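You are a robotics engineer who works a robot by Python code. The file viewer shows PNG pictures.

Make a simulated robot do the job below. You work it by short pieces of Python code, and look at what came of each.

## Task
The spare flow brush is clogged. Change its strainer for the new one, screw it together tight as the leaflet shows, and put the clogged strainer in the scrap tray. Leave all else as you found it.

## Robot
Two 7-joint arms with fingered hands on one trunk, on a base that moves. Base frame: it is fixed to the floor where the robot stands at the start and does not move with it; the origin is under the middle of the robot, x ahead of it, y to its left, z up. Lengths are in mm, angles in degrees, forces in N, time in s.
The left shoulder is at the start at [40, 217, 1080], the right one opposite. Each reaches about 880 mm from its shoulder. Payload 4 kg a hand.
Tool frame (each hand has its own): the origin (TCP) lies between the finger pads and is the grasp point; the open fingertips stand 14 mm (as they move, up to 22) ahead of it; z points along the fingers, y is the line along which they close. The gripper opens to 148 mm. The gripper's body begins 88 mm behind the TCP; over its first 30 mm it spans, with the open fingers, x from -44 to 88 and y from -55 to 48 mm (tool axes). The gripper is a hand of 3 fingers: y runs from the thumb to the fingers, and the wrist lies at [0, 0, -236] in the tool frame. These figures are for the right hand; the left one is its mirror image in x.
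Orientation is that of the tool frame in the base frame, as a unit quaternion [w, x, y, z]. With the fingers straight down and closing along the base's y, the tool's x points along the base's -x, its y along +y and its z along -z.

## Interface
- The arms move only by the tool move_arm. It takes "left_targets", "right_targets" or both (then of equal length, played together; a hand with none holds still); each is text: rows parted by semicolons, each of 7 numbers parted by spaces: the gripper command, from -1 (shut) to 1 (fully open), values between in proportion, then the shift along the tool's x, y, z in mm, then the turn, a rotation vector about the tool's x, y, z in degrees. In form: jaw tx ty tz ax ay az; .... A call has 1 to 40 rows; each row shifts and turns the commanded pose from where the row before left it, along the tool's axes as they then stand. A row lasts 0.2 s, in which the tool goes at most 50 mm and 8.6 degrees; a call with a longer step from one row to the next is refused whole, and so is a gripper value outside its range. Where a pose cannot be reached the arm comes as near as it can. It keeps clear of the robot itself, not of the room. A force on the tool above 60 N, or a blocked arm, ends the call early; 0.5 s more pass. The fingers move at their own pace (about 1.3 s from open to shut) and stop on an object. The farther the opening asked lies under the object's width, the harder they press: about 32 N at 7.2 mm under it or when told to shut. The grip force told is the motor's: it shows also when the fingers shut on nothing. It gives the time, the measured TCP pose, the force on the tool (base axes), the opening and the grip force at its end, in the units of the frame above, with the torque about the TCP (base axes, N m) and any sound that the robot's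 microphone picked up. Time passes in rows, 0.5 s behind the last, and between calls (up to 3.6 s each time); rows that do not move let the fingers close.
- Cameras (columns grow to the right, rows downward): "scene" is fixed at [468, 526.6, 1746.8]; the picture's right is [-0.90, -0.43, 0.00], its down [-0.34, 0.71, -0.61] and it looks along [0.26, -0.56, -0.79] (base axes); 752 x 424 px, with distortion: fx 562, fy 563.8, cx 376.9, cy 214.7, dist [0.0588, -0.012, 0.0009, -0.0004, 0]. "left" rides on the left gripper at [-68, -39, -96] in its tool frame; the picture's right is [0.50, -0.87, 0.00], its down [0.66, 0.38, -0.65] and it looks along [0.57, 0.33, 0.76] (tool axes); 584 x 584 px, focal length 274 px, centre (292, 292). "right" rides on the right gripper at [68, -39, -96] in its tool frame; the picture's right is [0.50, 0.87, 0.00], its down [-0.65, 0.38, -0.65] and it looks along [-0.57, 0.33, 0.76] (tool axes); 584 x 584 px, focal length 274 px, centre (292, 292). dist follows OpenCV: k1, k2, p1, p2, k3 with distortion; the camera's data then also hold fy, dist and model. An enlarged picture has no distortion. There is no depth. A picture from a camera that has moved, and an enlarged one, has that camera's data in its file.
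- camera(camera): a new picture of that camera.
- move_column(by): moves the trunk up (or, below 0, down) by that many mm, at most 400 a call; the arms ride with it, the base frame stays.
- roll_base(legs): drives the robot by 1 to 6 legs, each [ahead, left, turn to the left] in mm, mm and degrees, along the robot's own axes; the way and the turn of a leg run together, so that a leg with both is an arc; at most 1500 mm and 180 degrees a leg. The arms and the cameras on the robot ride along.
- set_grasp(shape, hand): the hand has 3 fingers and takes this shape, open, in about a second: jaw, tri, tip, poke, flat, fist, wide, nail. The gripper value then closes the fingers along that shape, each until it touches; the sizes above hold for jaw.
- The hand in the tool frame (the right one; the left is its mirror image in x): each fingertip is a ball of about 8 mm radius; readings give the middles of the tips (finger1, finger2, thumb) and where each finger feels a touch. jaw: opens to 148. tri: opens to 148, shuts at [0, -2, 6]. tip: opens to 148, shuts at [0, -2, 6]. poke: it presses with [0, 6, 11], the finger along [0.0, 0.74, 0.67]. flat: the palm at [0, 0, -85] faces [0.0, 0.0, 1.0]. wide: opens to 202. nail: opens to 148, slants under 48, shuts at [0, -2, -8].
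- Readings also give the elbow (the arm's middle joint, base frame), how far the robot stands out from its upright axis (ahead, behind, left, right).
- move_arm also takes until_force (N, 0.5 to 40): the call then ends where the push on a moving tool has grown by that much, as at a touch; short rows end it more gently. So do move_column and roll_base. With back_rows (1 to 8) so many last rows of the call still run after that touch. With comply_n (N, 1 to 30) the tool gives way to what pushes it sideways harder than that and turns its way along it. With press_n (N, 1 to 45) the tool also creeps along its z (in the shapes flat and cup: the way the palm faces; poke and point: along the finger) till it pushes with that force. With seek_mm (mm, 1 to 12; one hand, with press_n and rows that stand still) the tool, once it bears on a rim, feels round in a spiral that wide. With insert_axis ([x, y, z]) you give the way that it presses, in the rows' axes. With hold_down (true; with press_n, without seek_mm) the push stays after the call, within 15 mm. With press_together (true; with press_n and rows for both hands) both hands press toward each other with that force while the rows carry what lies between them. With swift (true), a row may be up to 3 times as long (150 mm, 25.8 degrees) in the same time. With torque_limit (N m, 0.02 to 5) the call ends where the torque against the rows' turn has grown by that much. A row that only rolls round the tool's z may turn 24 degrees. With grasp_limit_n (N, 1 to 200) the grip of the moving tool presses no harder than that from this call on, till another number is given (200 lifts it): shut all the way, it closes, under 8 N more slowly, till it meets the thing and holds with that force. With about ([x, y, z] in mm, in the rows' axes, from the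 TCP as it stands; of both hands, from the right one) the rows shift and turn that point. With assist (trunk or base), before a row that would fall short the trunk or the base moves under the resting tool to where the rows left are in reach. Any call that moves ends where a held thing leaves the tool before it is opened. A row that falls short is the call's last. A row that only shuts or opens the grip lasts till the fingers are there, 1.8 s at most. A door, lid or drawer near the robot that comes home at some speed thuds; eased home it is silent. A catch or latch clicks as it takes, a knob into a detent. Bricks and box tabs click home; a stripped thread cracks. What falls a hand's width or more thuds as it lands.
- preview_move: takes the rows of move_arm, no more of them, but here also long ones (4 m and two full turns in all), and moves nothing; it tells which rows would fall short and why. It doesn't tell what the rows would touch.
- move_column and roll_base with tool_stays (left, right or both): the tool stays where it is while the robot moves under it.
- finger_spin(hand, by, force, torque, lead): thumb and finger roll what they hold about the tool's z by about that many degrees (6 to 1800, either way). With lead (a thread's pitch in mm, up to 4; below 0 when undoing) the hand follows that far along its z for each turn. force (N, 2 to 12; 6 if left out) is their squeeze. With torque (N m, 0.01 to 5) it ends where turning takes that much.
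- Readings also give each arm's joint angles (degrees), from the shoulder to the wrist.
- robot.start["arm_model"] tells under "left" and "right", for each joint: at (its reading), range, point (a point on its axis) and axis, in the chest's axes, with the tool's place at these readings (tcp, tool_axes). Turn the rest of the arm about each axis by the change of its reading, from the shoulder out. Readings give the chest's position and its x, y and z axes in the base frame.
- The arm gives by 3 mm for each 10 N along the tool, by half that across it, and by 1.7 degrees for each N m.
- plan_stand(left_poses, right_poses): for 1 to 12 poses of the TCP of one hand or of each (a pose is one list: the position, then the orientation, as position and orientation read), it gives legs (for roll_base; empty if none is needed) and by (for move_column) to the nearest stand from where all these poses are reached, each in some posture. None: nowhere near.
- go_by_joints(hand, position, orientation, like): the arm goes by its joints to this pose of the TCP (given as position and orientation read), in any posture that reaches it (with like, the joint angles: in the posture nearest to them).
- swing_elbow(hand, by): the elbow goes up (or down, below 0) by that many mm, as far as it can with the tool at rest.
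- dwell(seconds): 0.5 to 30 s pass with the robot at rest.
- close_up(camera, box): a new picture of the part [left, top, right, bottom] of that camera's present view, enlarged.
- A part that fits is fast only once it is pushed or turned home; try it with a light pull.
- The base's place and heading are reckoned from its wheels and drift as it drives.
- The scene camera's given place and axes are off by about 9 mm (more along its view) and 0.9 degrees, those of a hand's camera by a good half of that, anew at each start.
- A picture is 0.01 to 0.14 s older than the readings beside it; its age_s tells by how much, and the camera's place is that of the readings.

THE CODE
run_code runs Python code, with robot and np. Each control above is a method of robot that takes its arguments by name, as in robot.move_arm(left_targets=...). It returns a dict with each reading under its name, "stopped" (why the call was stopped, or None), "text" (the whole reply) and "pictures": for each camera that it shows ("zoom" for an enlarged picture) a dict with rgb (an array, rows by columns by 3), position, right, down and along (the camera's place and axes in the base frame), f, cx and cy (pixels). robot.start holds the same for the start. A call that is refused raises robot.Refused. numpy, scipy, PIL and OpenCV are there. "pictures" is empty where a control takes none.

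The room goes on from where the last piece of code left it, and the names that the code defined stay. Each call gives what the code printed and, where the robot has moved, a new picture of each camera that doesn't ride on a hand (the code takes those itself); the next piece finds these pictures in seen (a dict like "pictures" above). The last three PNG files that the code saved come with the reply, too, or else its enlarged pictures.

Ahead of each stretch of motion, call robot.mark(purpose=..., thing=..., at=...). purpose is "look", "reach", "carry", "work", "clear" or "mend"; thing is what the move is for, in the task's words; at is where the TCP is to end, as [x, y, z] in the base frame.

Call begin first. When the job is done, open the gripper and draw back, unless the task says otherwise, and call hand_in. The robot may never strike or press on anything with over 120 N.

Request:
begin()

```text
The code runs in /workdir/runs/start0.
t: 0.0
left_position: [410.9, 191.7, 1108.2]
left_orientation: [-0.001, -0.001, 1.0, -0.002]
left_contact_force: [0.3, -0.6, -0.5]
left_wrist_torque: [0.0, 0.0, 0.0]
left_width: 147.7
left_gripper_force: 0.1
left_shape: jaw
left_fingertips: [[-71.2, 41.2, 6.2], [70.9, 40.8, 6.7], [0.5, -81.9, 6.0]]
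left_joint angles: [125.9, 39.6, -89.7, 103.0, -106.4, 133.5, -71.2]
left_elbow: [280.7, 425.4, 1257.1]
right_position: [350.7, -153.8, 1160.4]
right_orientation: [-0.001, -0.001, 1.0, 0.0]
right_contact_force: [0.1, 1.0, -0.6]
right_wrist_torque: [-0.02, 0.02, -0.02]
right_width: 147.8
right_gripper_force: 0.0
right_shape: jaw
right_fingertips: [[71.3, 41.0, 6.1], [-70.6, 40.8, 6.2], [-0.5, -82.4, 5.8]]
right_joint angles: [128.0, 34.5, -78.2, 104.7, -105.7, 144.0, 114.5]
right_elbow: [285.1, -400.9, 1279.4]
trunk travel left (down, up): [-250.0, 256.0]
robot x, y, heading: [0.1, -1.1, 0.0]
stands out: [505.0, 276.0, 491.0, 468.0]
chest position: [5.5, -0.3, 1079.7]
chest axes: [[1.0, 0.0, -0.004], [0.0, 1.0, -0.0002], [0.004, 0.0002, 1.0]]
at 0 s; pictures: scene
```

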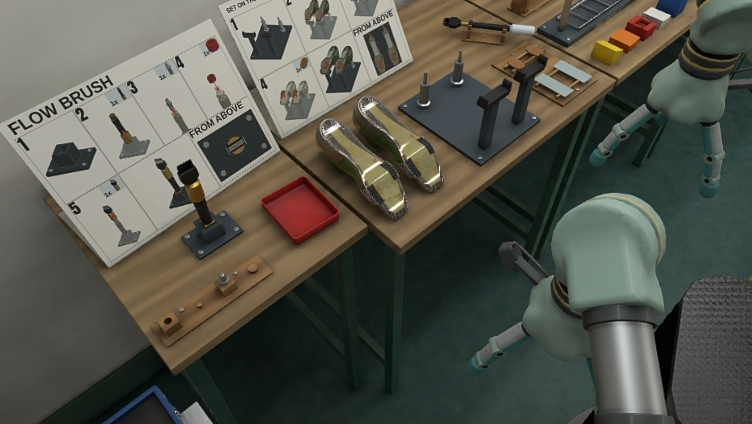

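```python
from PIL import Image
import os
print(robot.start.keys())
print({k:v for k,v in robot.start['pictures']['scene'].items() if k!='rgb'})
def save(p,name):
    Image.fromarray(np.asarray(p['rgb']).astype('uint8')).save(name)
r=robot.close_up(camera='scene',box=[0,10,290,270]); save(r['pictures']['zoom'],'a.png'); print(r['text'])
r=robot.close_up(camera='scene',box=[140,150,350,350]); save(r['pictures']['zoom'],'b.png')
```

```text
dict_keys(['stopped', 'text', 't', 'left_position', 'left_orientation', 'left_contact_force', 'left_wrist_torque', 'left_width', 'left_gripper_force', 'left_shape', 'left_fingertips', 'left_joint angles', 'left_elbow', 'right_position', 'right_orientation', 'right_contact_force', 'right_wrist_torque', 'right_width', 'right_gripper_force', 'right_shape', 'right_fingertips', 'right_joint angles', 'right_elbow', 'trunk travel left (down, up)', 'robot x, y, heading', 'stands out', 'chest position', 'chest axes', 'pictures', 'arm_model'])
{'position': array([ 468. ,  526.6, 1746.8]), 'right': array([-0.9027, -0.4302,  0.    ]), 'down': array([-0.3393,  0.712 , -0.6148]), 'along': array([ 0.2645, -0.555 , -0.7887]), 'f': 562.0, 'cx': 376.9, 'cy': 214.7, 'fy': 563.8, 'dist': array([ 0.0588, -0.012 ,  0.0009, -0.0004,  0.    ]), 'model': 'radial', 'age_s': 0.105}
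1.63 times; it has an f, cx and cy of its own
at 0 s; pictures: a.png, b.png
```

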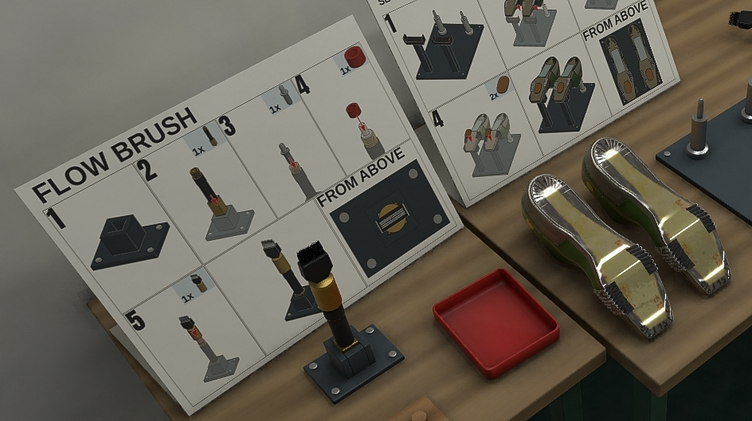

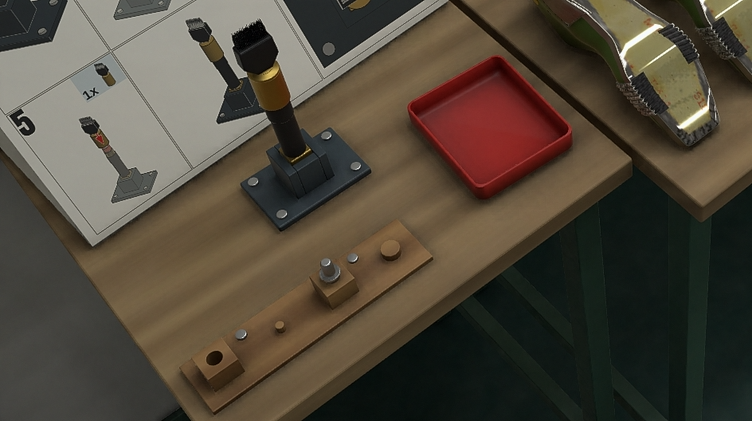

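```python
r=robot.close_up(camera='scene',box=[70,70,195,170]); save(r['pictures']['zoom'],'a.png'); print(r['text'])
r=robot.close_up(camera='scene',box=[140,30,265,130]); save(r['pictures']['zoom'],'b.png')
r=robot.close_up(camera='scene',box=[70,150,195,260]); save(r['pictures']['zoom'],'c.png')
```

```text
4.25 times; it has an f, cx and cy of its own
at 0 s; pictures: a.png, b.png, c.png
```

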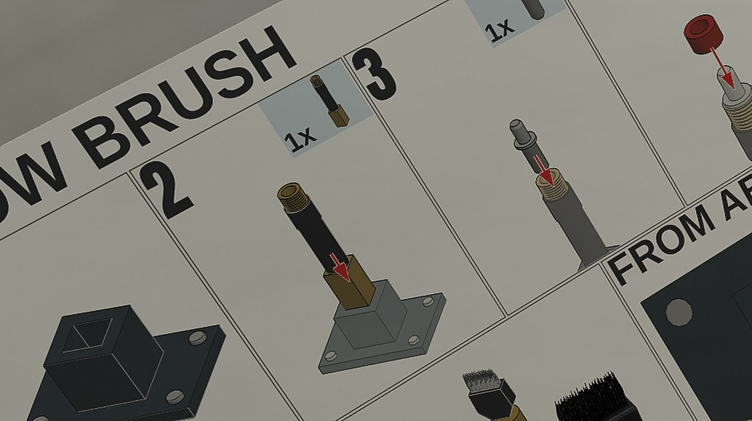

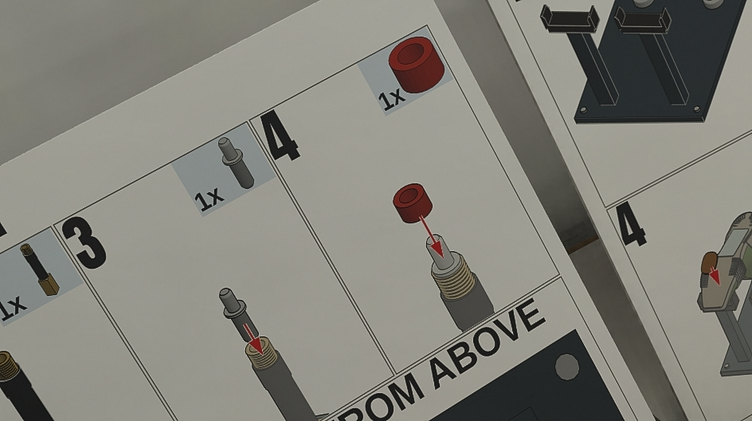

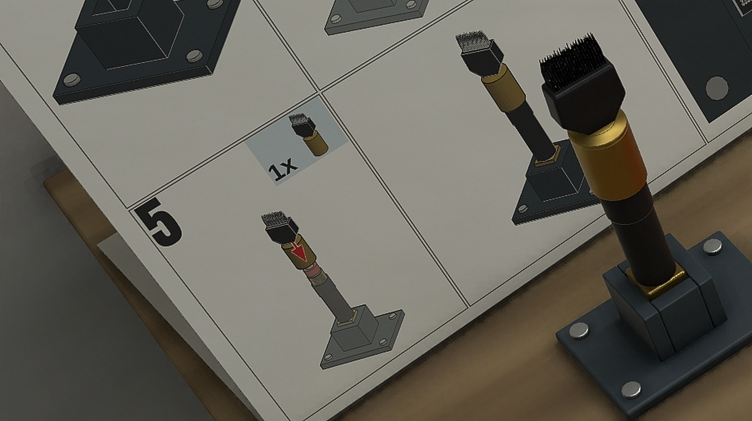

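```python
r=robot.close_up(camera='scene',box=[140,150,270,265]); save(r['pictures']['zoom'],'a.png'); print(r['text'])
r=robot.close_up(camera='scene',box=[145,250,285,350]); save(r['pictures']['zoom'],'b.png')
r=robot.close_up(camera='scene',box=[180,90,305,190]); save(r['pictures']['zoom'],'c.png')
```

```text
3.68 times; it has an f, cx and cy of its own
at 0 s; pictures: a.png, b.png, c.png
```

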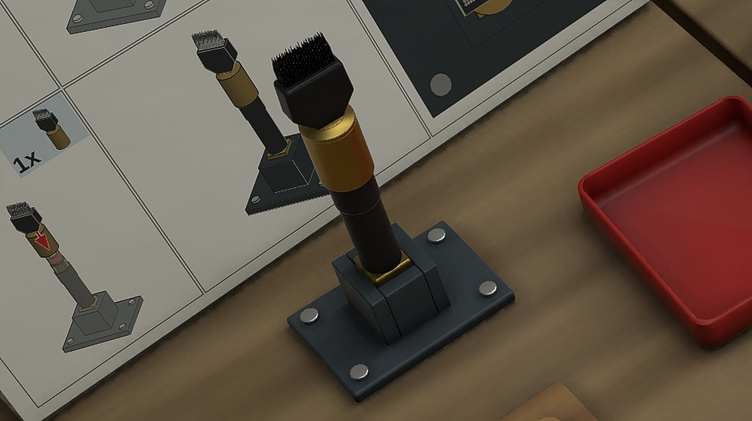

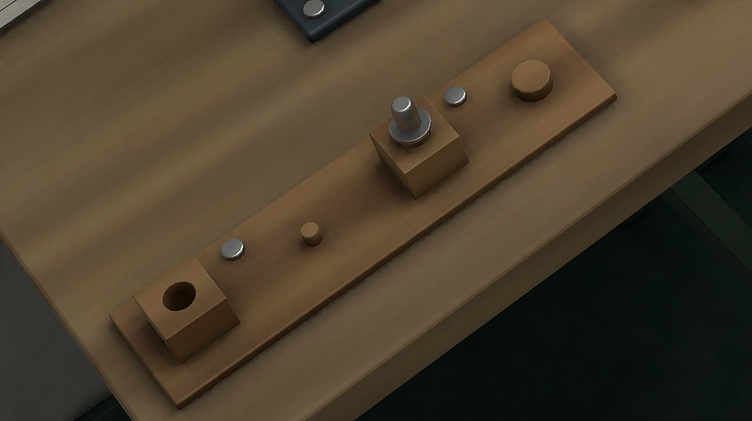

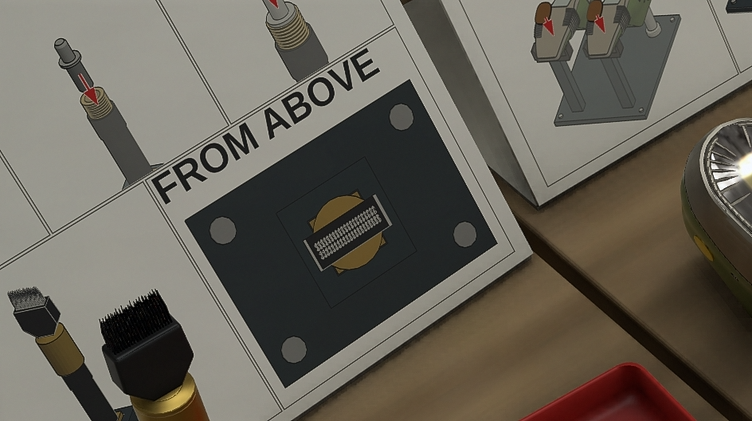

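```python
r=robot.close_up(camera='scene',box=[420,0,620,120]); save(r['pictures']['zoom'],'a.png')
L=robot.camera(camera='left'); save(L['pictures']['left'],'b.png'); print({k:v for k,v in L['pictures']['left'].items() if k!='rgb'})
R=robot.camera(camera='right'); save(R['pictures']['right'],'c.png'); print({k:v for k,v in R['pictures']['right'].items() if k!='rgb'})
print(robot.start['arm_model'])
```

```text
{'position': array([ 478.7,  153.4, 1204. ]), 'right': array([-4.975e-01, -8.674e-01,  3.000e-04]), 'down': array([-0.6566,  0.3767,  0.6535]), 'along': array([-0.567 ,  0.325 , -0.7569]), 'f': 273.7, 'cx': 292.0, 'cy': 292.0, 'age_s': 0.046}
{'position': array([ 282.4, -191.4, 1256. ]), 'right': array([-5.009e-01,  8.655e-01,  4.000e-04]), 'down': array([0.6556, 0.3791, 0.653 ]), 'along': array([ 0.5651,  0.3274, -0.7573]), 'f': 273.7, 'cx': 292.0, 'cy': 292.0, 'age_s': 0.031}
{'left': {'at': [125.88, 39.62, -89.66, 102.98, -106.42, 133.46, -71.16], 'range': [[-66.0, 170.0], [-23.0, 147.0], [-147.0, 147.0], [2.0, 144.0], [-164.0, 164.0], [-164.0, 164.0], [-172.0, 172.0]], 'point': [[35.7, 146.2, 1.0], [35.7, 216.4, 1.0], [103.9, 286.2, 50.8], [278.4, 426.1, 178.3], [332.0, 360.1, 218.0], [399.7, 191.3, 268.8], [400.1, 191.2, 213.8]], 'axis': [[0.0, -1.0, -0.0002], [-0.5893, -0.0001, 0.8079], [-0.6223, -0.6376, -0.4541], [0.5924, -0.0045, -0.8057], [-0.3588, 0.8939, -0.2688], [0.2747, 0.8206, 0.5012], [-0.0066, 0.0009, 1.0]], 'slides': [False, False, False, False, False, False, False], 'tcp': [401.3, 191.1, 33.1], 'tool_axes': [[-1.0, -0.002, -0.0066], [-0.002, 1.0, -0.0009], [0.0066, -0.0009, -1.0]]}, 'right': {'at': [127.99, 34.53, -78.24, 104.71, -105.68, 143.96, 114.55], 'range': [[-66.0, 170.0], [-23.0, 147.0], [-147.0, 147.0], [2.0, 144.0], [-164.0, 164.0],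 [-164.0, 164.0], [-172.0, 172.0]], 'point': [[35.7, -146.6, 0.9], [35.7, -216.7, 0.9], [106.6, -278.9, 56.8], [281.4, -399.6, 202.2], [314.6, -327.8, 252.6], [340.2, -153.2, 320.2], [340.5, -153.2, 265.2]], 'axis': [[0.0, -1.0, -0.0002], [0.6187, 0.0001, -0.7856], [0.6472, -0.567, 0.5096], [-0.6965, -0.168, 0.6976], [0.1354, 0.924, 0.3577], [-0.3568, 0.7879, -0.5019], [0.0065, 0.0007, -1.0]], 'slides': [False, False, False, False, False, False, False], 'tcp': [341.7, -153.1, 84.5], 'tool_axes': [[-1.0, -0.0004, -0.0065], [-0.0004, 1.0, 0.0007], [0.0065, 0.0007, -1.0]]}}
at 0 s; pictures: a.png, b.png, c.png
```

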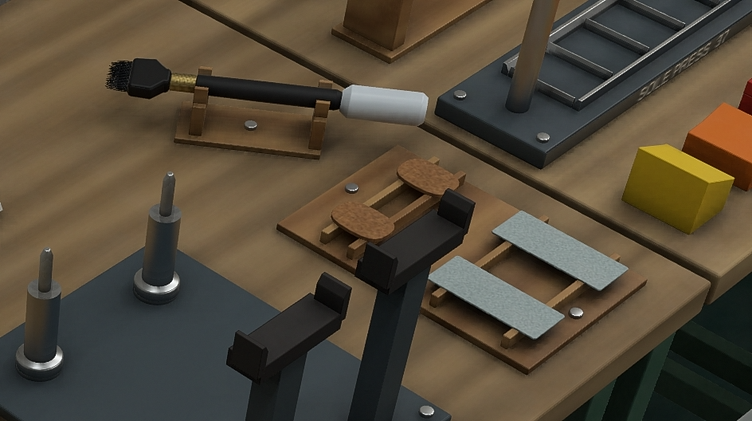

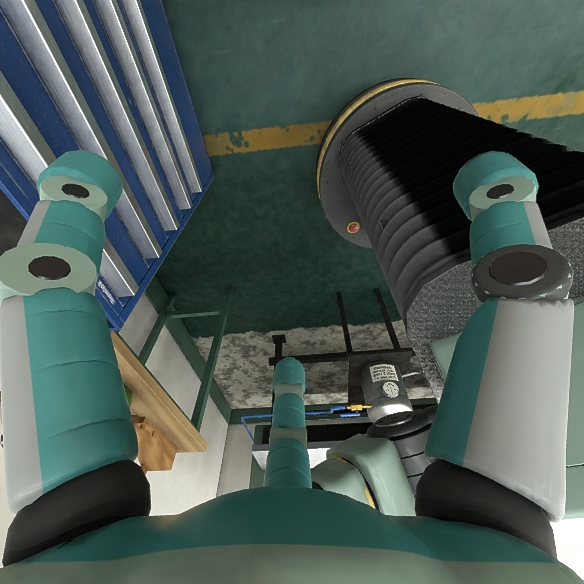

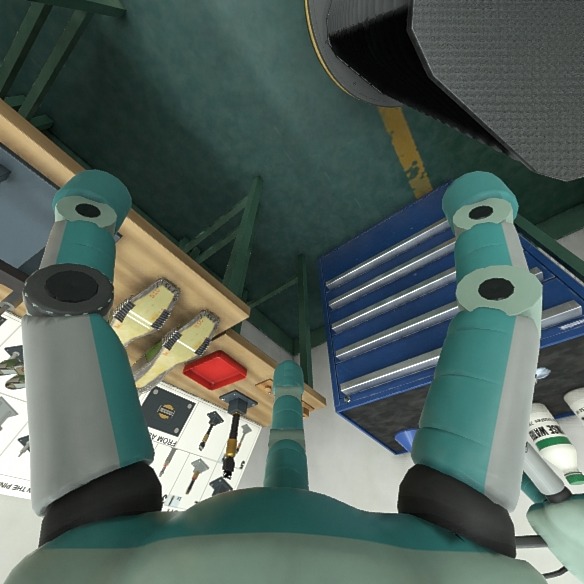

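```python
import cv2
from scipy.spatial.transform import Rotation as Rot
np.set_printoptions(precision=2,suppress=True)
def ray(p,u,v):
    if 'dist' in p and p.get('dist') is not None and np.any(p['dist']):
        K=np.array([[p['f'],0,p['cx']],[0,p.get('fy',p['f']),p['cy']],[0,0,1.]])
        x,y=cv2.undistortPoints(np.array([[[u,v]]],float),K,np.array(p['dist'],float)).ravel()
    else:
        x=(u-p['cx'])/p['f']; y=(v-p['cy'])/p.get('fy',p['f'])
    d=np.array(p['along'])+x*np.array(p['right'])+y*np.array(p['down'])
    return np.array(p['position'],float), d/np.linalg.norm(d)
def onz(p,u,v,z):
    o,d=ray(p,u,v); return o+d*(z-o[2])/d[2]
def tri(*obs):
    A=np.zeros((3,3));b=np.zeros(3);rs=[]
    for p,u,v in obs:
        o,d=ray(p,u,v);M=np.eye(3)-np.outer(d,d);A+=M;b+=M@o;rs.append((o,M))
    X=np.linalg.solve(A,b)
    return X,[round(float(np.linalg.norm(M@(X-o))),2) for o,M in rs]
def proj(p,X):
    d=np.array(X,float)-p['position']; z=d@p['along']; x=d@p['right']/z; y=d@p['down']/z
    if 'dist' in p and p.get('dist') is not None and np.any(p['dist']):
        k1,k2,p1,p2,k3=p['dist']; r2=x*x+y*y; s=1+k1*r2+k2*r2*r2+k3*r2**3
        x,y=x*s+2*p1*x*y+p2*(r2+2*x*x), y*s+p1*(r2+2*y*y)+2*p2*x*y
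    return np.array([p['cx']+p['f']*x,p['cy']+p.get('fy',p['f'])*y])
def zoom(cam,box,name=None):
    p=robot.close_up(camera=cam,box=[int(b) for b in box])['pictures']['zoom']
    if name: save(p,name)
    return p
zr0=zoom('right',[175,335,335,495],'a.png'); print({k:v for k,v in zr0.items() if k!='rgb'}, zr0['rgb'].shape)
zs0=zoom('scene',[140,150,380,380],'b.png'); print({k:v for k,v in zs0.items() if k!='rgb'}, zs0['rgb'].shape)
```

```text
{'position': array([ 282.4, -191.4, 1256. ]), 'right': array([-0.5 ,  0.87,  0.  ]), 'down': array([0.66, 0.38, 0.65]), 'along': array([ 0.57,  0.33, -0.76]), 'f': 999.0, 'cx': 427.0, 'cy': -156.9, 'age_s': 0.031} (584, 584, 3)
{'position': array([ 468. ,  526.6, 1746.8]), 'right': array([-0.9 , -0.43,  0.  ]), 'down': array([-0.34,  0.71, -0.61]), 'along': array([ 0.26, -0.56, -0.79]), 'f': 1035.4, 'cx': 588.9, 'cy': 118.7, 'age_s': 0.105} (421, 752, 3)
at 0 s; pictures: a.png, b.png
```

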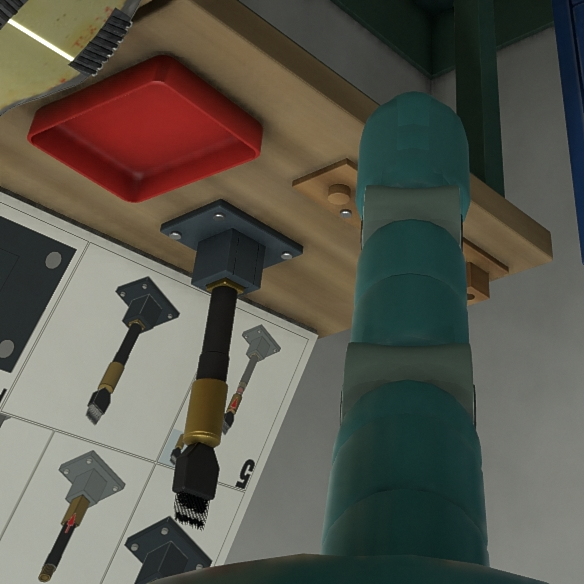

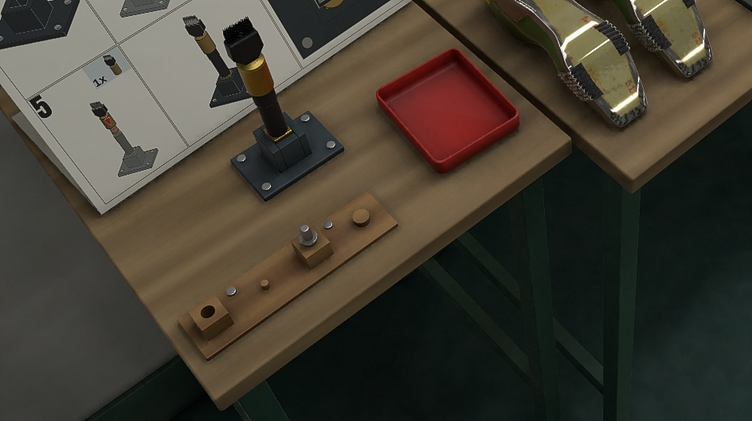

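```python
pairs={'sFR':((331,145),(219,216)),'sFL':((266,186),(286,255)),'sBR':((305,118),(176,237)),'peg':((361,215),(338,198)),'bscrew':((328,225),(345,213)),'corner':((220,402),(551,257)),
'bristle':((237,25),(190,520)),'boardFR':((398,223),(347,161)),'boardBR':((371,192),(293,183))}
for k,(a,b) in pairs.items():
    print(k,*tri((zs0,*a),(zr0,*b)))
```

```text
sFR [1010.75   41.08  843.7 ] [3.29, 3.29]
sFL [1042.94  114.97  842.97] [3.67, 3.67]
sBR [1057.25   22.78  844.88] [3.45, 3.45]
peg [928.31 106.33 850.29] [3.17, 3.17]
bscrew [956.73 127.04 842.8 ] [3.95, 3.95]
corner [946.68 324.09 831.81] [7.39, 7.39]
bristle [1050.54   68.1  1039.88] [2.06, 2.06]
boardFR [892.48  94.65 841.56] [2.55, 2.55]
boardBR [939.6   72.97 841.31] [3.66, 3.66]
at 0 s; pictures: none, as the robot has not moved
```

```python
S=robot.start['pictures']['scene']
for k,(u,v,z) in {'cornerL':(220,402,833),'cornerR':(571,140,833),'t2corner':(631,181,833),'leafL':(101,213,833),'hole':(208,312,860),'smallpeg':(265,284,850),'strainer':(305,228,880),'peg':(361,215,850),'tray1':(377,97,850),'tray2':(456,47,850),'tray3':(520,113,850),'tray4':(441,163,850),'sBL':(241,158,843),'sFL':(266,186,843),'sFR':(331,145,843),'sBR':(305,118,843)}.items():
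    print(k,onz(zs0,u,v,z))
for k,(u,v,z) in {'t2cornerR':(612,80,833),'leafR':(280,151,833),'cab':(155,387,900),'cab2':(155,387,800)}.items():
    print(k,onz(S,u,v,z))
Lp=L['pictures']['left'];Rp=R['pictures']['right']
print('cab floor', onz(Rp,319,257,0), onz(Rp,445,188,0), onz(Lp,214,178,0))
print('cab top',tri((Rp,336,411),(S,155,387)), tri((Lp,119,330),(S,155,387)))
print(robot.start['stands out'])
```

```text
cornerL [939.06 329.01 833.  ]
cornerR [779.45 -81.1  833.  ]
t2corner [697.51 -59.57 833.  ]
leafL [1180.88  215.65  833.  ]
hole [991.4  267.65 860.  ]
smallpeg [966.25 216.41 850.  ]
strainer [951.56 159.12 880.  ]
peg [925.62 108.79 850.  ]
tray1 [995.52 -30.43 850.  ]
tray2 [ 953.42 -133.37  850.  ]
tray3 [840.78 -78.97 850.  ]
tray4 [884.96  17.04 850.  ]
sBL [1085.64   99.85  843.  ]
sFL [1039.47  118.08  843.  ]
sFR [1008.19   43.68  843.  ]
sBR [1055.31   24.96  843.  ]
t2cornerR [ 427.43 -753.17  833.  ]
leafR [1049.79 -186.38  833.  ]
cab [914.65 375.95 900.  ]
cab2 [967.4  358.16 800.  ]
cab floor [927.53 352.82   0.  ] [327.36 642.23   0.  ] [301.19 639.24   0.  ]
cab top (array([950.81, 362.39, 840.44]), [4.93, 4.93]) (array([ 586.11,  343.58, 1193.88]), [181.15, 181.15])
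[505.0, 276.0, 491.0, 468.0]
at 0 s; pictures: none, as the robot has not moved
```

```python
zc=zoom('right',[384,330,584,530],'a.png')
zb=zoom('scene',[150,150,250,222],'b.png')
zb2=zoom('right',[200,385,290,485],'c.png')
```

```text
at 0 s; pictures: a.png, b.png, c.png
```

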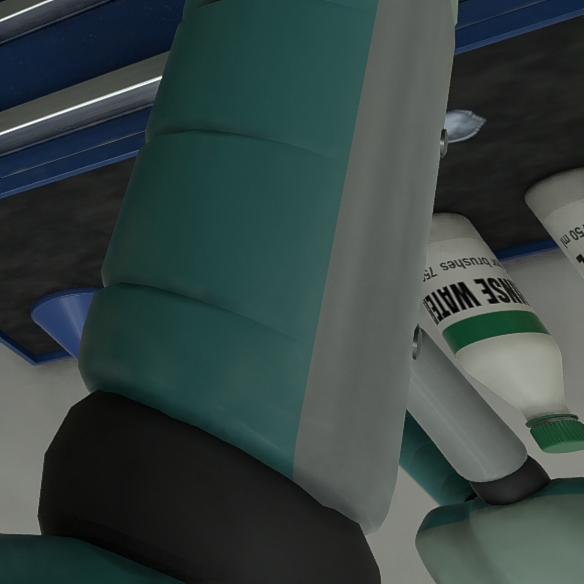

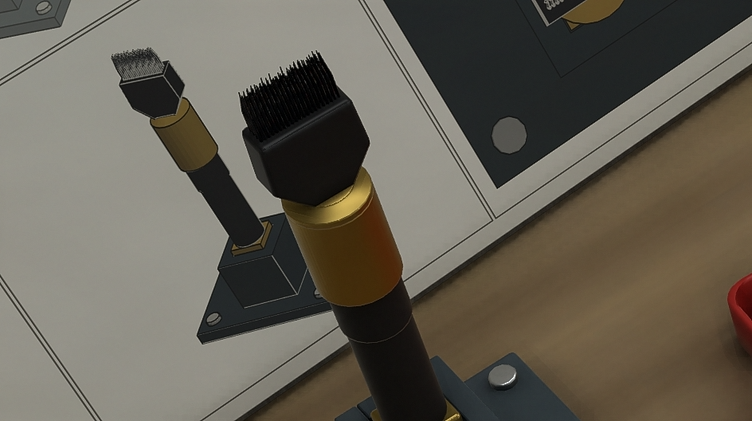

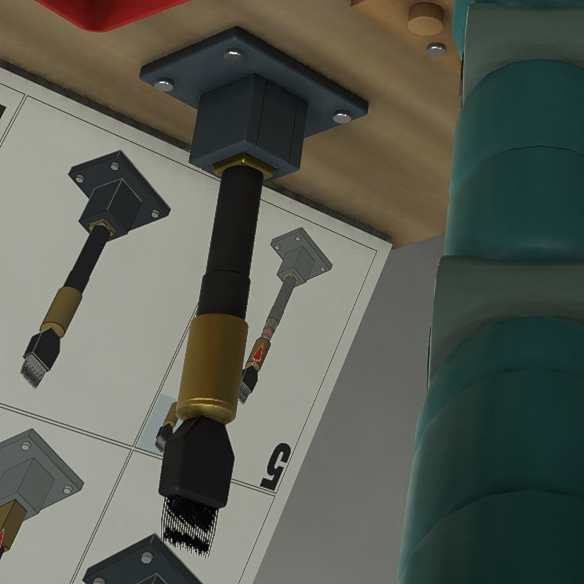

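```python
def axis_z(p,u,v,xy):
    o,d=ray(p,u,v); t=((np.array(xy)-o[:2])@d[:2])/(d[:2]@d[:2]); X=o+t*d; return X,t
def width(p,a,b,xy):
    A,_=axis_z(p,*a,xy);B,_=axis_z(p,*b,xy); return (A+B)/2,np.linalg.norm(A-B)
ax=(1050.1,68.9)
print('R sleeve bottom',width(zb2,(189,320),(248,326),ax))
print('R sleeve top',width(zb2,(177,407),(238,413),ax))
print('R collar',width(zb2,(203,276),(250,281),ax))
print('R handle bottom',width(zb2,(223,170),(263,176),ax))
print('R head top',width(zb2,(159,488),(229,500),ax))
print('R bristle',width(zb2,(163,543),(209,551),ax))
print('S sleeve top',width(zb,(282,207),(371,176),ax))
print('S sleeve bot',width(zb,(319,290),(403,258),ax))
print('S head top',width(zb,(245,140),(350,95),ax))
print('S bristle',width(zb,(240,92),(320,56),ax))
# leaflet
print('leaf', tri((zs0,101,213),(zr0,318,336)))
print('bottle',onz(zc,460,235,840), onz(zc,560,190,840))
pb=onz(zc,455,235,840); print(axis_z(zc,560,440,pb[:2]))
AM=robot.start['arm_model']
def fk(side,q,chest_p,chest_R):
    m=AM[side]; Rm=np.eye(3); t=np.zeros(3); pts=[]
    for i in range(7):
        a=np.array(m['axis'][i]);a=a/np.linalg.norm(a);p=np.array(m['point'][i])
        pts.append(Rm@p+t)
        Ri=Rot.from_rotvec(a*np.radians(q[i]-m['at'][i])).as_matrix()
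        t=Rm@(p-Ri@p)+t; Rm=Rm@Ri
    P=Rm@np.array(m['tcp'])+t; Rt=Rm@np.array(m['tool_axes']).T
    return chest_R@P+chest_p, chest_R@Rt, [chest_R@x+chest_p for x in pts]
s=robot.start
cp=np.array(s['chest position']);cR=np.array(s['chest axes']).T
for side in('left','right'):
    P,Rt,pts=fk(side,s[side+'_joint angles'],cp,cR);print(P,s[side+'_position']);print(Rt);print(np.array(pts))
```

```text
R sleeve bottom (array([1050.92,   65.73,  954.74]), np.float64(27.42917808684919))
R sleeve top (array([1050.58,   66.76,  991.45]), np.float64(27.301157997764538))
R collar (array([1050.83,   66.24,  934.72]), np.float64(22.315840160957023))
R handle bottom (array([1050.82,   66.35,  884.03]), np.float64(20.109710289475498))
R head top (array([1050.6 ,   66.49, 1024.5 ]), np.float64(30.68567524361929))
R bristle (array([1050.75,   66.59, 1044.12]), np.float64(19.75083522995451))
S sleeve top (array([1050.38,   69.68,  988.57]), np.float64(27.57641732107984))
S sleeve bot (array([1050.02,   69.2 ,  948.96]), np.float64(27.171161924343885))
S head top (array([1050.31,   69.75, 1021.95]), np.float64(32.7809372300247))
S bristle (array([1050.52,   69.77, 1040.62]), np.float64(24.869603014813503))
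leaf (array([1182.75,  213.27,  836.63]), [4.61, 4.61])
bottle [626.51 931.93 840.  ] [520.7 922.  840. ]
(array([ 654.26,  918.8 , 1026.89]), np.float64(1193.0261338901007))
[ 406.66  190.81 1111.06] [410.9, 191.7, 1108.2]
[[-1. -0.  0.]
 [-0.  1. -0.]
 [-0. -0. -1.]]
[[  41.2   145.9  1080.53]
 [  41.2   216.1  1080.51]
 [ 109.61  285.88 1130.07]
 [ 284.62  425.73 1256.91]
 [ 338.37  359.69 1296.35]
 [ 406.24  190.84 1346.76]
 [ 406.36  190.78 1291.76]]
[ 347.42 -153.22 1163.07] [350.7, -153.8, 1160.4]
[[-1. -0.  0.]
 [-0.  1.  0.]
 [-0.  0. -1.]]
[[  41.2  -146.9  1080.49]
 [  41.2  -217.   1080.5 ]
 [ 112.34 -279.14 1136.16]
 [ 287.73 -399.7  1280.97]
 [ 321.06 -327.88 1331.26]
 [ 346.78 -153.26 1398.78]
 [ 346.88 -153.28 1343.78]]
at 0 s; pictures: none, as the robot has not moved
```

```python
th=np.radians(-21.3);U=np.array([np.cos(th),np.sin(th)]);V=np.array([-np.sin(th),np.cos(th)])
uv=lambda P:np.array([P[:2]@U,P[:2]@V])
for k,P in {'leg2':onz(S,393,393,0),'leg1':onz(S,356,391,0),'leg2R':onz(Rp,258,180,0),'leg1R':onz(Rp,303,256,0),'cabA':onz(Rp,319,257,0),'cabB':onz(Rp,445,188,0),'cabC':onz(Lp,214,178,0)}.items(): print(k,P,uv(P))
for z in (0,100,200):
    print(z,[round(float(np.linalg.norm(onz(Lp,u,v,z)[:2]))) for u,v in [(317,175),(345,105),(410,79),(335,230)]])
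def quat(Rm):
    q=Rot.from_matrix(Rm).as_quat(); return [float(q[3]),float(q[0]),float(q[1]),float(q[2])]
def Rq(q): return Rot.from_quat([q[1],q[2],q[3],q[0]]).as_matrix()
R0=np.diag([-1.,1,-1])
def Rdown(yaw): return Rot.from_euler('z',yaw,degrees=True).as_matrix()@R0
pose=lambda P,yaw=0:[float(x) for x in P]+quat(Rdown(yaw))
r=robot.plan_stand(left_poses=[pose([1050,69,970]),pose([1050,69,1040]),pose([966,216,850]),pose([951,159,880]),pose([918,-56,880])],right_poses=[pose([1050,69,970]),pose([1050,69,1070])])
print(r['text'])
```

```text
leg2 [703.13 -84.62   0.  ] [685.84 176.57]
leg1 [811.07 -40.24   0.  ] [770.29 257.13]
leg2R [ 722.55 -112.02    0.  ] [713.89 158.1 ]
leg1R [965.74 273.84   0.  ] [800.3  605.94]
cabA [927.53 352.82   0.  ] [736.01 665.65]
cabB [327.36 642.23   0.  ] [ 71.71 717.27]
cabC [301.19 639.24   0.  ] [ 48.41 704.98]
0 [269, 269, 280, 343]
100 [274, 288, 283, 307]
200 [283, 308, 289, 278]
legs: [[525.0, 150.0, 0.0]]
by: 100.0
at 0 s; pictures: scene
```

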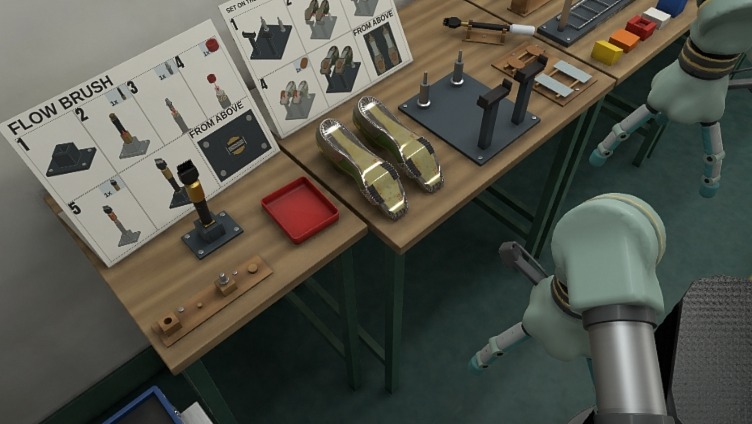

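```python
zst=zoom('scene',[205,255,285,300],'a.png')
zpg=zoom('scene',[150,290,230,340],'b.png')
zlf=zoom('scene',[150,30,250,125],'c.png')
print(zst['f'],zpg['f'],zlf['f'])
```

```text
5276.0 4754.4 2513.7
at 0 s; pictures: a.png, b.png, c.png
```

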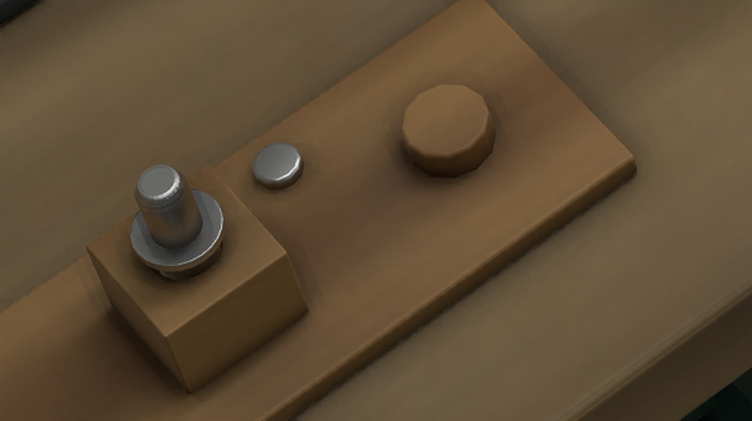

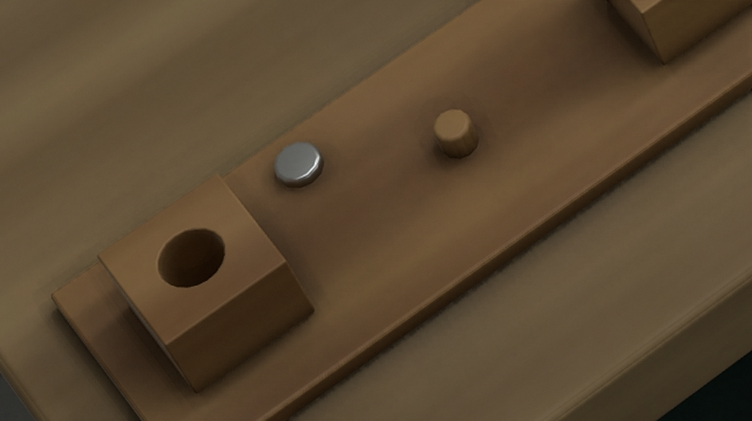

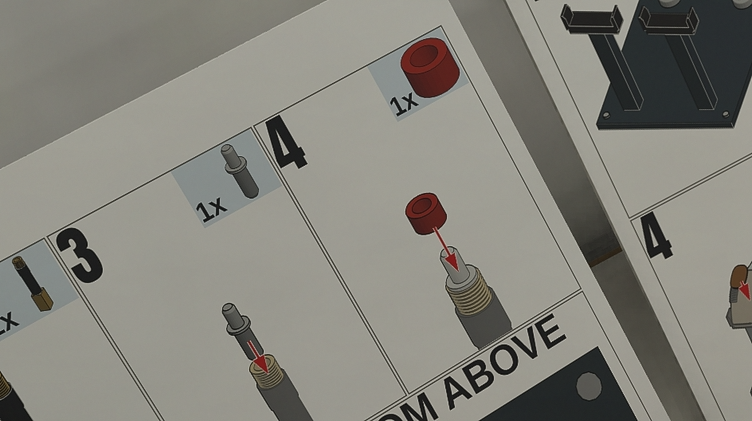

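```python
zbd=839.
c=onz(zst,189,390,zbd); print('block corner',c, axis_z(zst,166,336,c[:2]))
zt=axis_z(zst,166,336,c[:2])[0][2]
cs=[onz(zst,*p,zt) for p in [(166,336),(88,247),(209,167),(288,254)]]; print(np.array(cs)); ctr=np.mean(cs,0); print('ctr',ctr)
print('flange',width(zst,(132,240),(223,218),ctr[:2]))
print('stem top',width(zst,(135,190),(184,178),ctr[:2]))
print('stem top face',axis_z(zst,159,181,ctr[:2]))
print('body',width(zst,(160,268),(222,250),ctr[:2]))
c=onz(zst,451,145,zbd);print('big peg',c,width(zst,(402,130),(494,118),c[:2]))
c=onz(zpg,458,141,zbd);print('small peg',c,width(zpg,(434,130),(471,119),c[:2]))
print('hole',onz(zpg,191,258,zt), np.linalg.norm(onz(zpg,158,268,zt)-onz(zpg,224,247,zt)))
c=onz(zst,636,173,833); print('board thick',axis_z(zst,634,158,c[:2]))
```

```text
block corner [941.75 178.99 839.  ] (array([941.77, 179.01, 859.83]), np.float64(1063.951139370991))
[[941.77 179.01 859.83]
 [967.11 169.   859.83]
 [956.37 143.57 859.83]
 [930.96 153.53 859.83]]
ctr [949.05 161.28 859.83]
flange (array([949.1 , 161.54, 868.21]), np.float64(17.877885461812543))
stem top (array([949.15, 161.46, 884.47]), np.float64(9.48459586169208))
stem top face (array([949.11, 161.35, 885.41]), np.float64(1052.0790145103135))
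body (array([949.03, 161.34, 856.77]), np.float64(12.284509554954562))
big peg [926.6  109.13 839.  ] (array([926.01, 108.67, 846.64]), np.float64(18.886013804670824))
small peg [970.29 214.27 839.  ] (array([970.  , 213.84, 845.78]), np.float64(8.114280509089854))
hole [992.13 267.47 859.83] 13.432712617665988
board thick (array([891.73,  95.58, 838.49]), np.float64(1091.0346469808776))
at 0 s; pictures: none, as the robot has not moved
```

```python
BL=onz(S,108,266,833);BR=onz(S,280,151,833);e=(BR-BL)/np.linalg.norm(BR-BL)
o,d=ray(S,212,19);t=((BR-o)@e)/(d@e);TR=o+t*d;print('leaflet',BL,BR,TR,uv(BL),uv(BR),uv(TR))
tgt=np.array([505,172.]);a=np.radians(-10)
Vm=np.array([[np.sin(a)/a,-(1-np.cos(a))/a],[(1-np.cos(a))/a,np.sin(a)/a]])
leg=np.linalg.solve(Vm,tgt);print(leg)
robot.mark(purpose='reach',thing='spare flow brush',at=[824,-40,1260])
r=robot.move_column(by=80)
r=robot.roll_base(legs=[[float(leg[0]),float(leg[1]),-10.0]]);print(r['text'])
```

```text
leaflet [1182.99  214.52  833.  ] [1049.79 -186.38  833.  ] [1192.59 -233.82 1095.97] [1024.26  629.59] [1045.79  207.69] [1196.06  215.36]
[488.71 215.63]
t: 5.7
left_position: [945.1, 289.5, 1187.2]
left_orientation: [-0.002, 0.086, 0.996, -0.001]
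left_contact_force: [-1.2, 0.2, 0.3]
left_wrist_torque: [-0.01, 0.01, -0.02]
left_width: 147.7
left_gripper_force: 0.1
left_shape: jaw
left_fingertips: [[-71.2, 41.2, 6.2], [70.9, 40.8, 6.7], [0.5, -81.9, 6.0]]
left_joint angles: [125.9, 39.6, -89.9, 103.0, -106.2, 133.3, -71.1]
left_elbow: [858.0, 542.7, 1335.9]
right_position: [828.1, -39.9, 1239.1]
right_orientation: [-0.002, 0.086, 0.996, 0.0]
right_contact_force: [1.0, 0.5, 0.3]
right_wrist_torque: [0.0, -0.01, -0.01]
right_width: 147.8
right_gripper_force: 0.0
right_shape: jaw
right_fingertips: [[71.3, 41.0, 6.1], [-70.6, 40.8, 6.2], [-0.5, -82.4, 5.8]]
right_joint angles: [128.1, 34.5, -78.5, 104.6, -105.5, 143.9, 114.5]
right_elbow: [722.2, -268.6, 1361.7]
trunk travel left (down, up): [-330.0, 176.0]
robot x, y, heading: [509.1, 170.3, -10.1]
stands out: [506.0, 276.0, 491.0, 467.0]
chest position: [512.4, 171.4, 1158.9]
chest axes: [[0.9852, -0.1715, -0.0047], [0.1715, 0.9852, -0.0004], [0.0047, -0.0004, 1.0]]
at 6 s; pictures: scene
```

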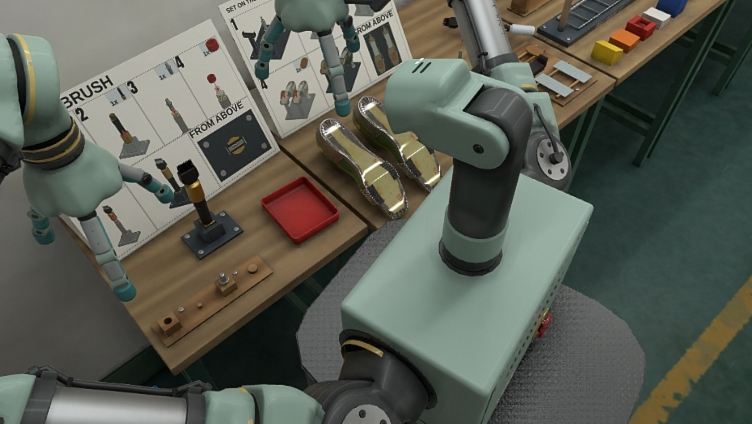

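```python
st=r
def cam(c,name=None):
    p=robot.camera(camera=c)['pictures'][c]
    if name: save(p,name)
    return p
L1=cam('left','a.png');R1=cam('right','b.png')
print(proj(R1,[1050,69,970]),proj(R1,[950,160,870]),proj(L1,[950,160,870]),proj(L1,[1050,69,970]))
```

```text
[305.99 296.45] [367.51 237.23] [376.88  43.75] [ 487.11 -313.06]
at 6 s; pictures: a.png, b.png
```

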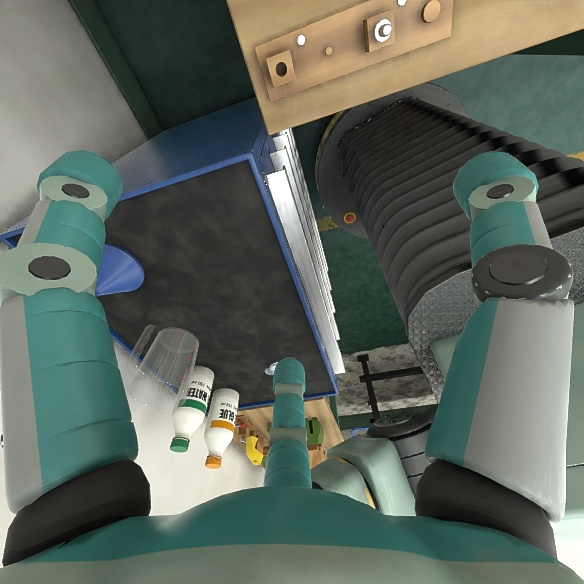

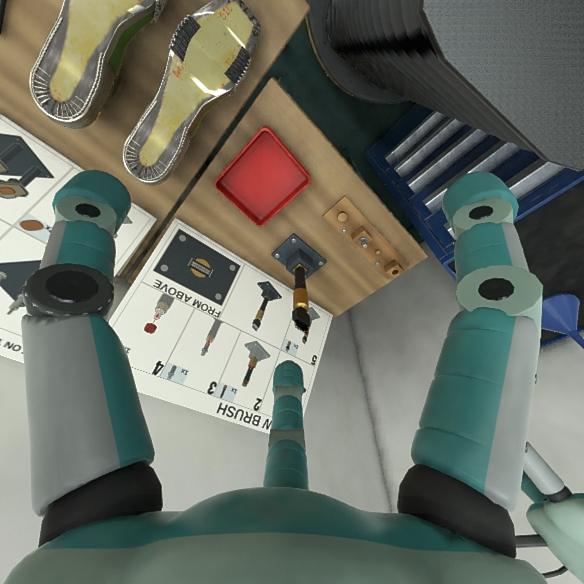

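```python
R1a=zoom('right',[250,225,360,335],'a.png')
R1b=zoom('right',[315,188,415,288],'b.png')
L1a=zoom('left',[300,0,450,100],'c.png')
```

```text
at 6 s; pictures: a.png, b.png, c.png
```

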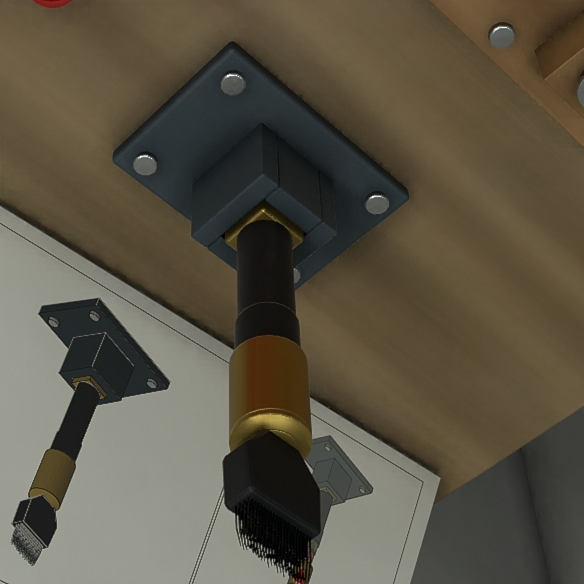

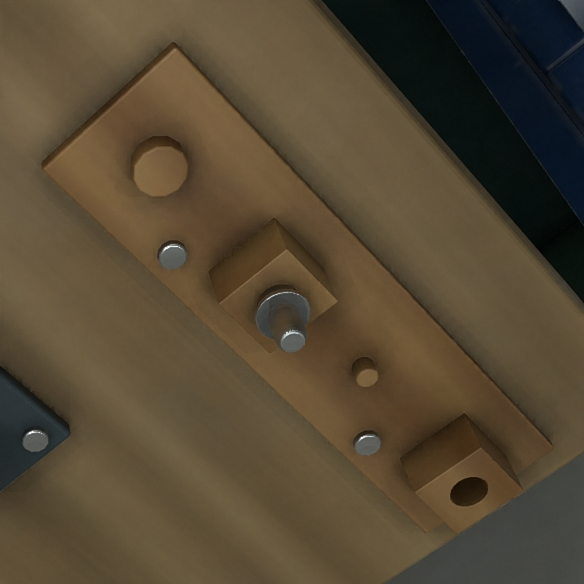

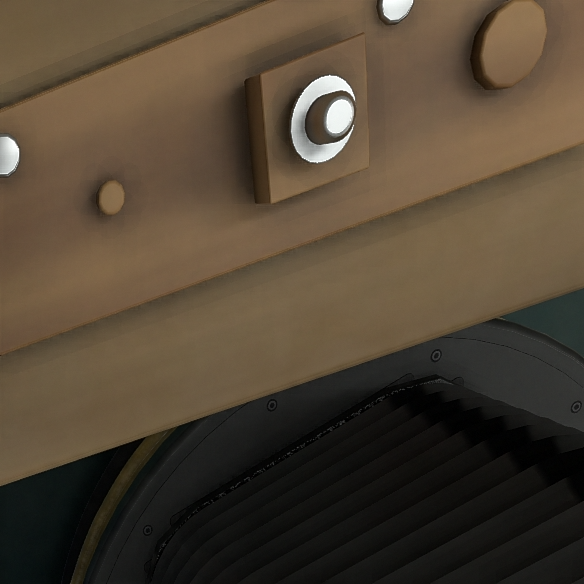

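```python
print('stem top',tri((R1b,292.5,340.5),(L1a,340,115)))
print('small peg',tri((R1b,366,376),(L1a,112,197)))
print('big peg',tri((R1b,159,170),(L1a,514,43)))
print('screw',tri((R1b,172.5,256),(L1a,396,5)))
for z in (840,845,850):
    a,b,c=[onz(R1a,*p,z) for p in [(232.5,84),(145,164.5),(377.5,204)]]
    print(z,a,b,c,(b+c)/2,np.linalg.norm(a-b),np.linalg.norm(a-c))
print('R0-R1 screws',tri((R1a,232.5,84),(zb2,233,55)),tri((R1a,145,164.5),(zb2,163,86)),tri((R1a,377.5,204),(zb2,342,117)))
```

```text
stem top (array([956.46, 152.  , 897.51]), [0.02, 0.02])
small peg (array([978.87, 203.66, 857.26]), [0.05, 0.05])
big peg (array([933.79,  99.34, 859.3 ]), [0.15, 0.15])
screw (array([961.46, 119.7 , 853.98]), [0.27, 0.27])
840 [1021.89   36.34  840.  ] [1068.62   16.    840.  ] [1054.11  112.14  840.  ] [1061.37   64.07  840.  ] 50.970615952785856 82.36704622659046
845 [1019.18   35.3   845.  ] [1065.45   15.17  845.  ] [1051.09  110.34  845.  ] [1058.27   62.75  845.  ] 50.456280776673054 81.53589540694779
850 [1016.48   34.26  850.  ] [1062.27   14.33  850.  ] [1048.06  108.53  850.  ] [1055.17   61.43  850.  ] 49.94194560056003 80.7047445873051
R0-R1 screws (array([1019.67,   38.37,  842.88]), [2.71, 2.71]) (array([1065.33,   18.27,  843.9 ]), [3.03, 3.03]) (array([1052.82,  114.1 ,  841.38]), [2.45, 2.45])
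at 6 s; pictures: none, as the robot has not moved
```

```python
def toolcam(p,st,side):
    Rt=Rq(st[side+'_orientation']);P=np.array(st[side+'_position'])
    return Rt.T@(p['position']-P), Rt.T@np.array([p['right'],p['down'],p['along']]).T
print(toolcam(R1,st,'right'),toolcam(L1,st,'left'))
from PIL import ImageDraw
def tipsW(st,side):
    Rt=Rq(st[side+'_orientation']);P=np.array(st[side+'_position'])
    return [P+Rt@np.array(t) for t in st[side+'_fingertips']]
def drawballs(p,pts,name,rad=8):
    im=Image.fromarray(p['rgb'].astype('uint8'));d=ImageDraw.Draw(im)
    for X in pts:
        n=X-p['position'];D=np.linalg.norm(n);n/=D;a=np.cross(n,[0.3,0.2,1]);a/=np.linalg.norm(a);b=np.cross(n,a)
        pp=[tuple(proj(p,X+rad*(a*np.cos(t)+b*np.sin(t)))) for t in np.linspace(0,2*np.pi,40)]
        d.line(pp,fill=(255,0,0),width=1)
    im.save(name)
T=tipsW(st,'right')
for i,n in enumerate('abc'):
    u,v=proj(R1,T[i]);z=zoom('right',[u-55,v-45,u+55,v+65]);drawballs(z,[T[i]],n+'.png')
```

```text
(array([ 68.64, -39.42, -96.11]), array([[ 0.5 , -0.66, -0.57],
       [ 0.87,  0.38,  0.33],
       [-0.  , -0.65,  0.76]])) (array([-66.97, -38.95, -95.87]), array([[ 0.5 ,  0.66,  0.57],
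       [-0.87,  0.38,  0.33],
       [ 0.  , -0.65,  0.76]]))
at 6 s; pictures: a.png, b.png, c.png
```

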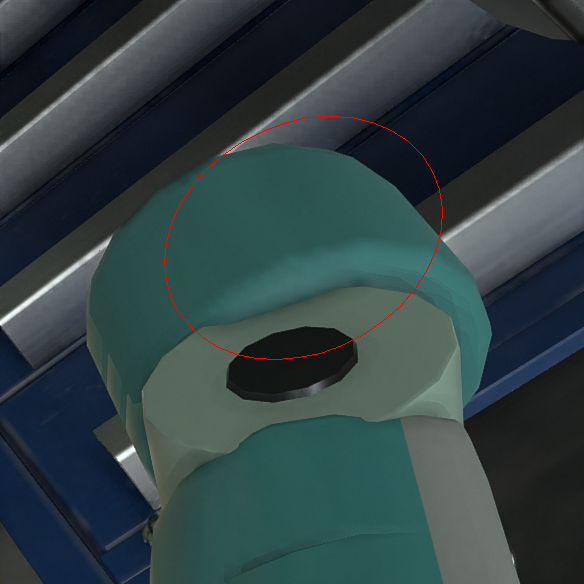

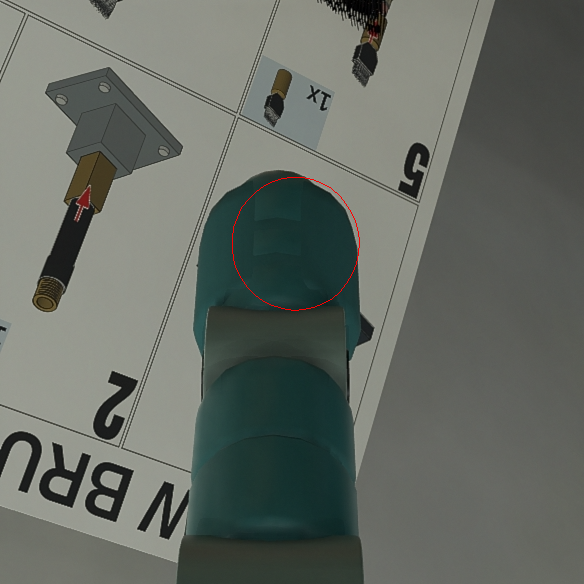

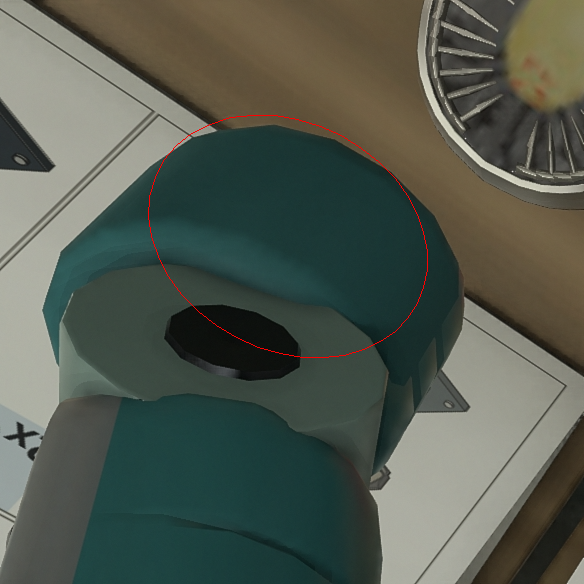

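```python
from scipy.interpolate import CubicSpline
from scipy.spatial.transform import Slerp
def jaw(w): return float(np.clip(w/148*2-1,-1,1))
def cur(side): return np.array(st[side+'_position'],float),Rq(st[side+'_orientation'])
def yaw_of(Rm): 
    M=Rm@R0.T; return float(np.degrees(np.arctan2(M[1,0],M[0,0])))
def rows_from(poses,jaws):
    out=[]
    for (P0,Ra),(P1,Rb),j in zip(poses[:-1],poses[1:],jaws):
        t=Ra.T@(P1-P0); a=np.degrees(Rot.from_matrix(Ra.T@Rb).as_rotvec())
        out.append([j,*t,*a])
    return out
def txt(rows): return '; '.join(' '.join('%.4f'%x for x in r) for r in rows)
def ease(n):
    if n<=2: return np.linspace(0,1,n+1)
    k=min(3,n//2); v=np.array([min(1,(i+1)/(k+0.5),(n-i)/(k+0.5)) for i in range(n)]); return np.r_[0,np.cumsum(v)/v.sum()]
def plan(P0,Ra,way,Rb,j0,j1,vmax=40,amax=8,n=None,rspan=(0,1),jspan=(0,1),rv=None):
    """way: list of points (Bezier control points, last is the goal)"""
    pts=np.array([P0]+[np.array(w,float) for w in way]); 
    from scipy.special import comb
    m=len(pts)-1; tt=np.linspace(0,1,400)
    C=sum(comb(m,i)*((1-tt)**(m-i)*tt**i)[:,None]*pts[i] for i in range(m+1))
    sl=np.r_[0,np.cumsum(np.linalg.norm(np.diff(C,axis=0),axis=1))]; Ltot=sl[-1]
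    if rv is None: rv=Rot.from_matrix(Ra.T@Rb).as_rotvec()
    def build(n):
        ss=ease(n);ps=[];js=[]
        for s_ in ss:
            P=np.array([np.interp(s_*Ltot,sl,C[:,k]) for k in range(3)]) if Ltot>1e-6 else pts[0]
            f=np.clip((s_-rspan[0])/(rspan[1]-rspan[0]),0,1)
            ps.append((P,Ra@Rot.from_rotvec(rv*f).as_matrix()))
            g=np.clip((s_-jspan[0])/(jspan[1]-jspan[0]),0,1); js.append(j0+(j1-j0)*g)
        return rows_from(ps,js[1:])
    if n: return build(n)
    for n in range(1,41):
        rows=build(n);A=np.array(rows)
        if np.linalg.norm(A[:,1:4],axis=1).max()<=vmax and np.linalg.norm(A[:,4:7],axis=1).max()<=amax: return rows
    raise ValueError('too long')
def brief(r,sides=('left','right')):
    print('t',r['t'],'stopped',r['stopped'])
    for s_ in sides:
        Rm=Rq(r[s_+'_orientation'])
        print(s_,r[s_+'_position'],'yaw %.1f'%yaw_of(Rm),'z',Rm[:,2].round(4).tolist(),'F',r[s_+'_contact_force'],'T',r[s_+'_wrist_torque'],'w',r[s_+'_width'],'g',r[s_+'_gripper_force'])
        print('  tips',r[s_+'_fingertips'],'q',r[s_+'_joint angles'])
    known=('t:','left_position','left_ori','left_contact','left_wrist','left_width','left_gripper','left_shape','left_fingertips','left_joint','left_elbow','right_position','right_ori','right_contact','right_wrist','right_width','right_gripper','right_shape','right_fingertips','right_joint','right_elbow','trunk travel','robot x','stands out','chest')
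    for l in r['text'].split('\n'):
        if not l.startswith(known): print('  >',l)
def go(side,rows,**kw):
    global st
    r=robot.move_arm(**{side+'_targets':txt(rows)},**kw); st=r; brief(r,(side,)); return r
P,Ra=cur('right')
goal=[1057,63,1090]
rows=plan(P,Ra,[[1020,46,1200],goal],Rdown(-60),1,jaw(64))
print(len(rows)); print(robot.preview_move(right_targets=txt(rows))['text'])
```

```text
11
every row is in reach
right fingertips at the last pose, as now bent (base frame): [[1054.0, 146.0, 1086.0], [1125.0, 23.0, 1086.0], [983.0, 23.0, 1086.0]]
at 6 s; pictures: scene
```

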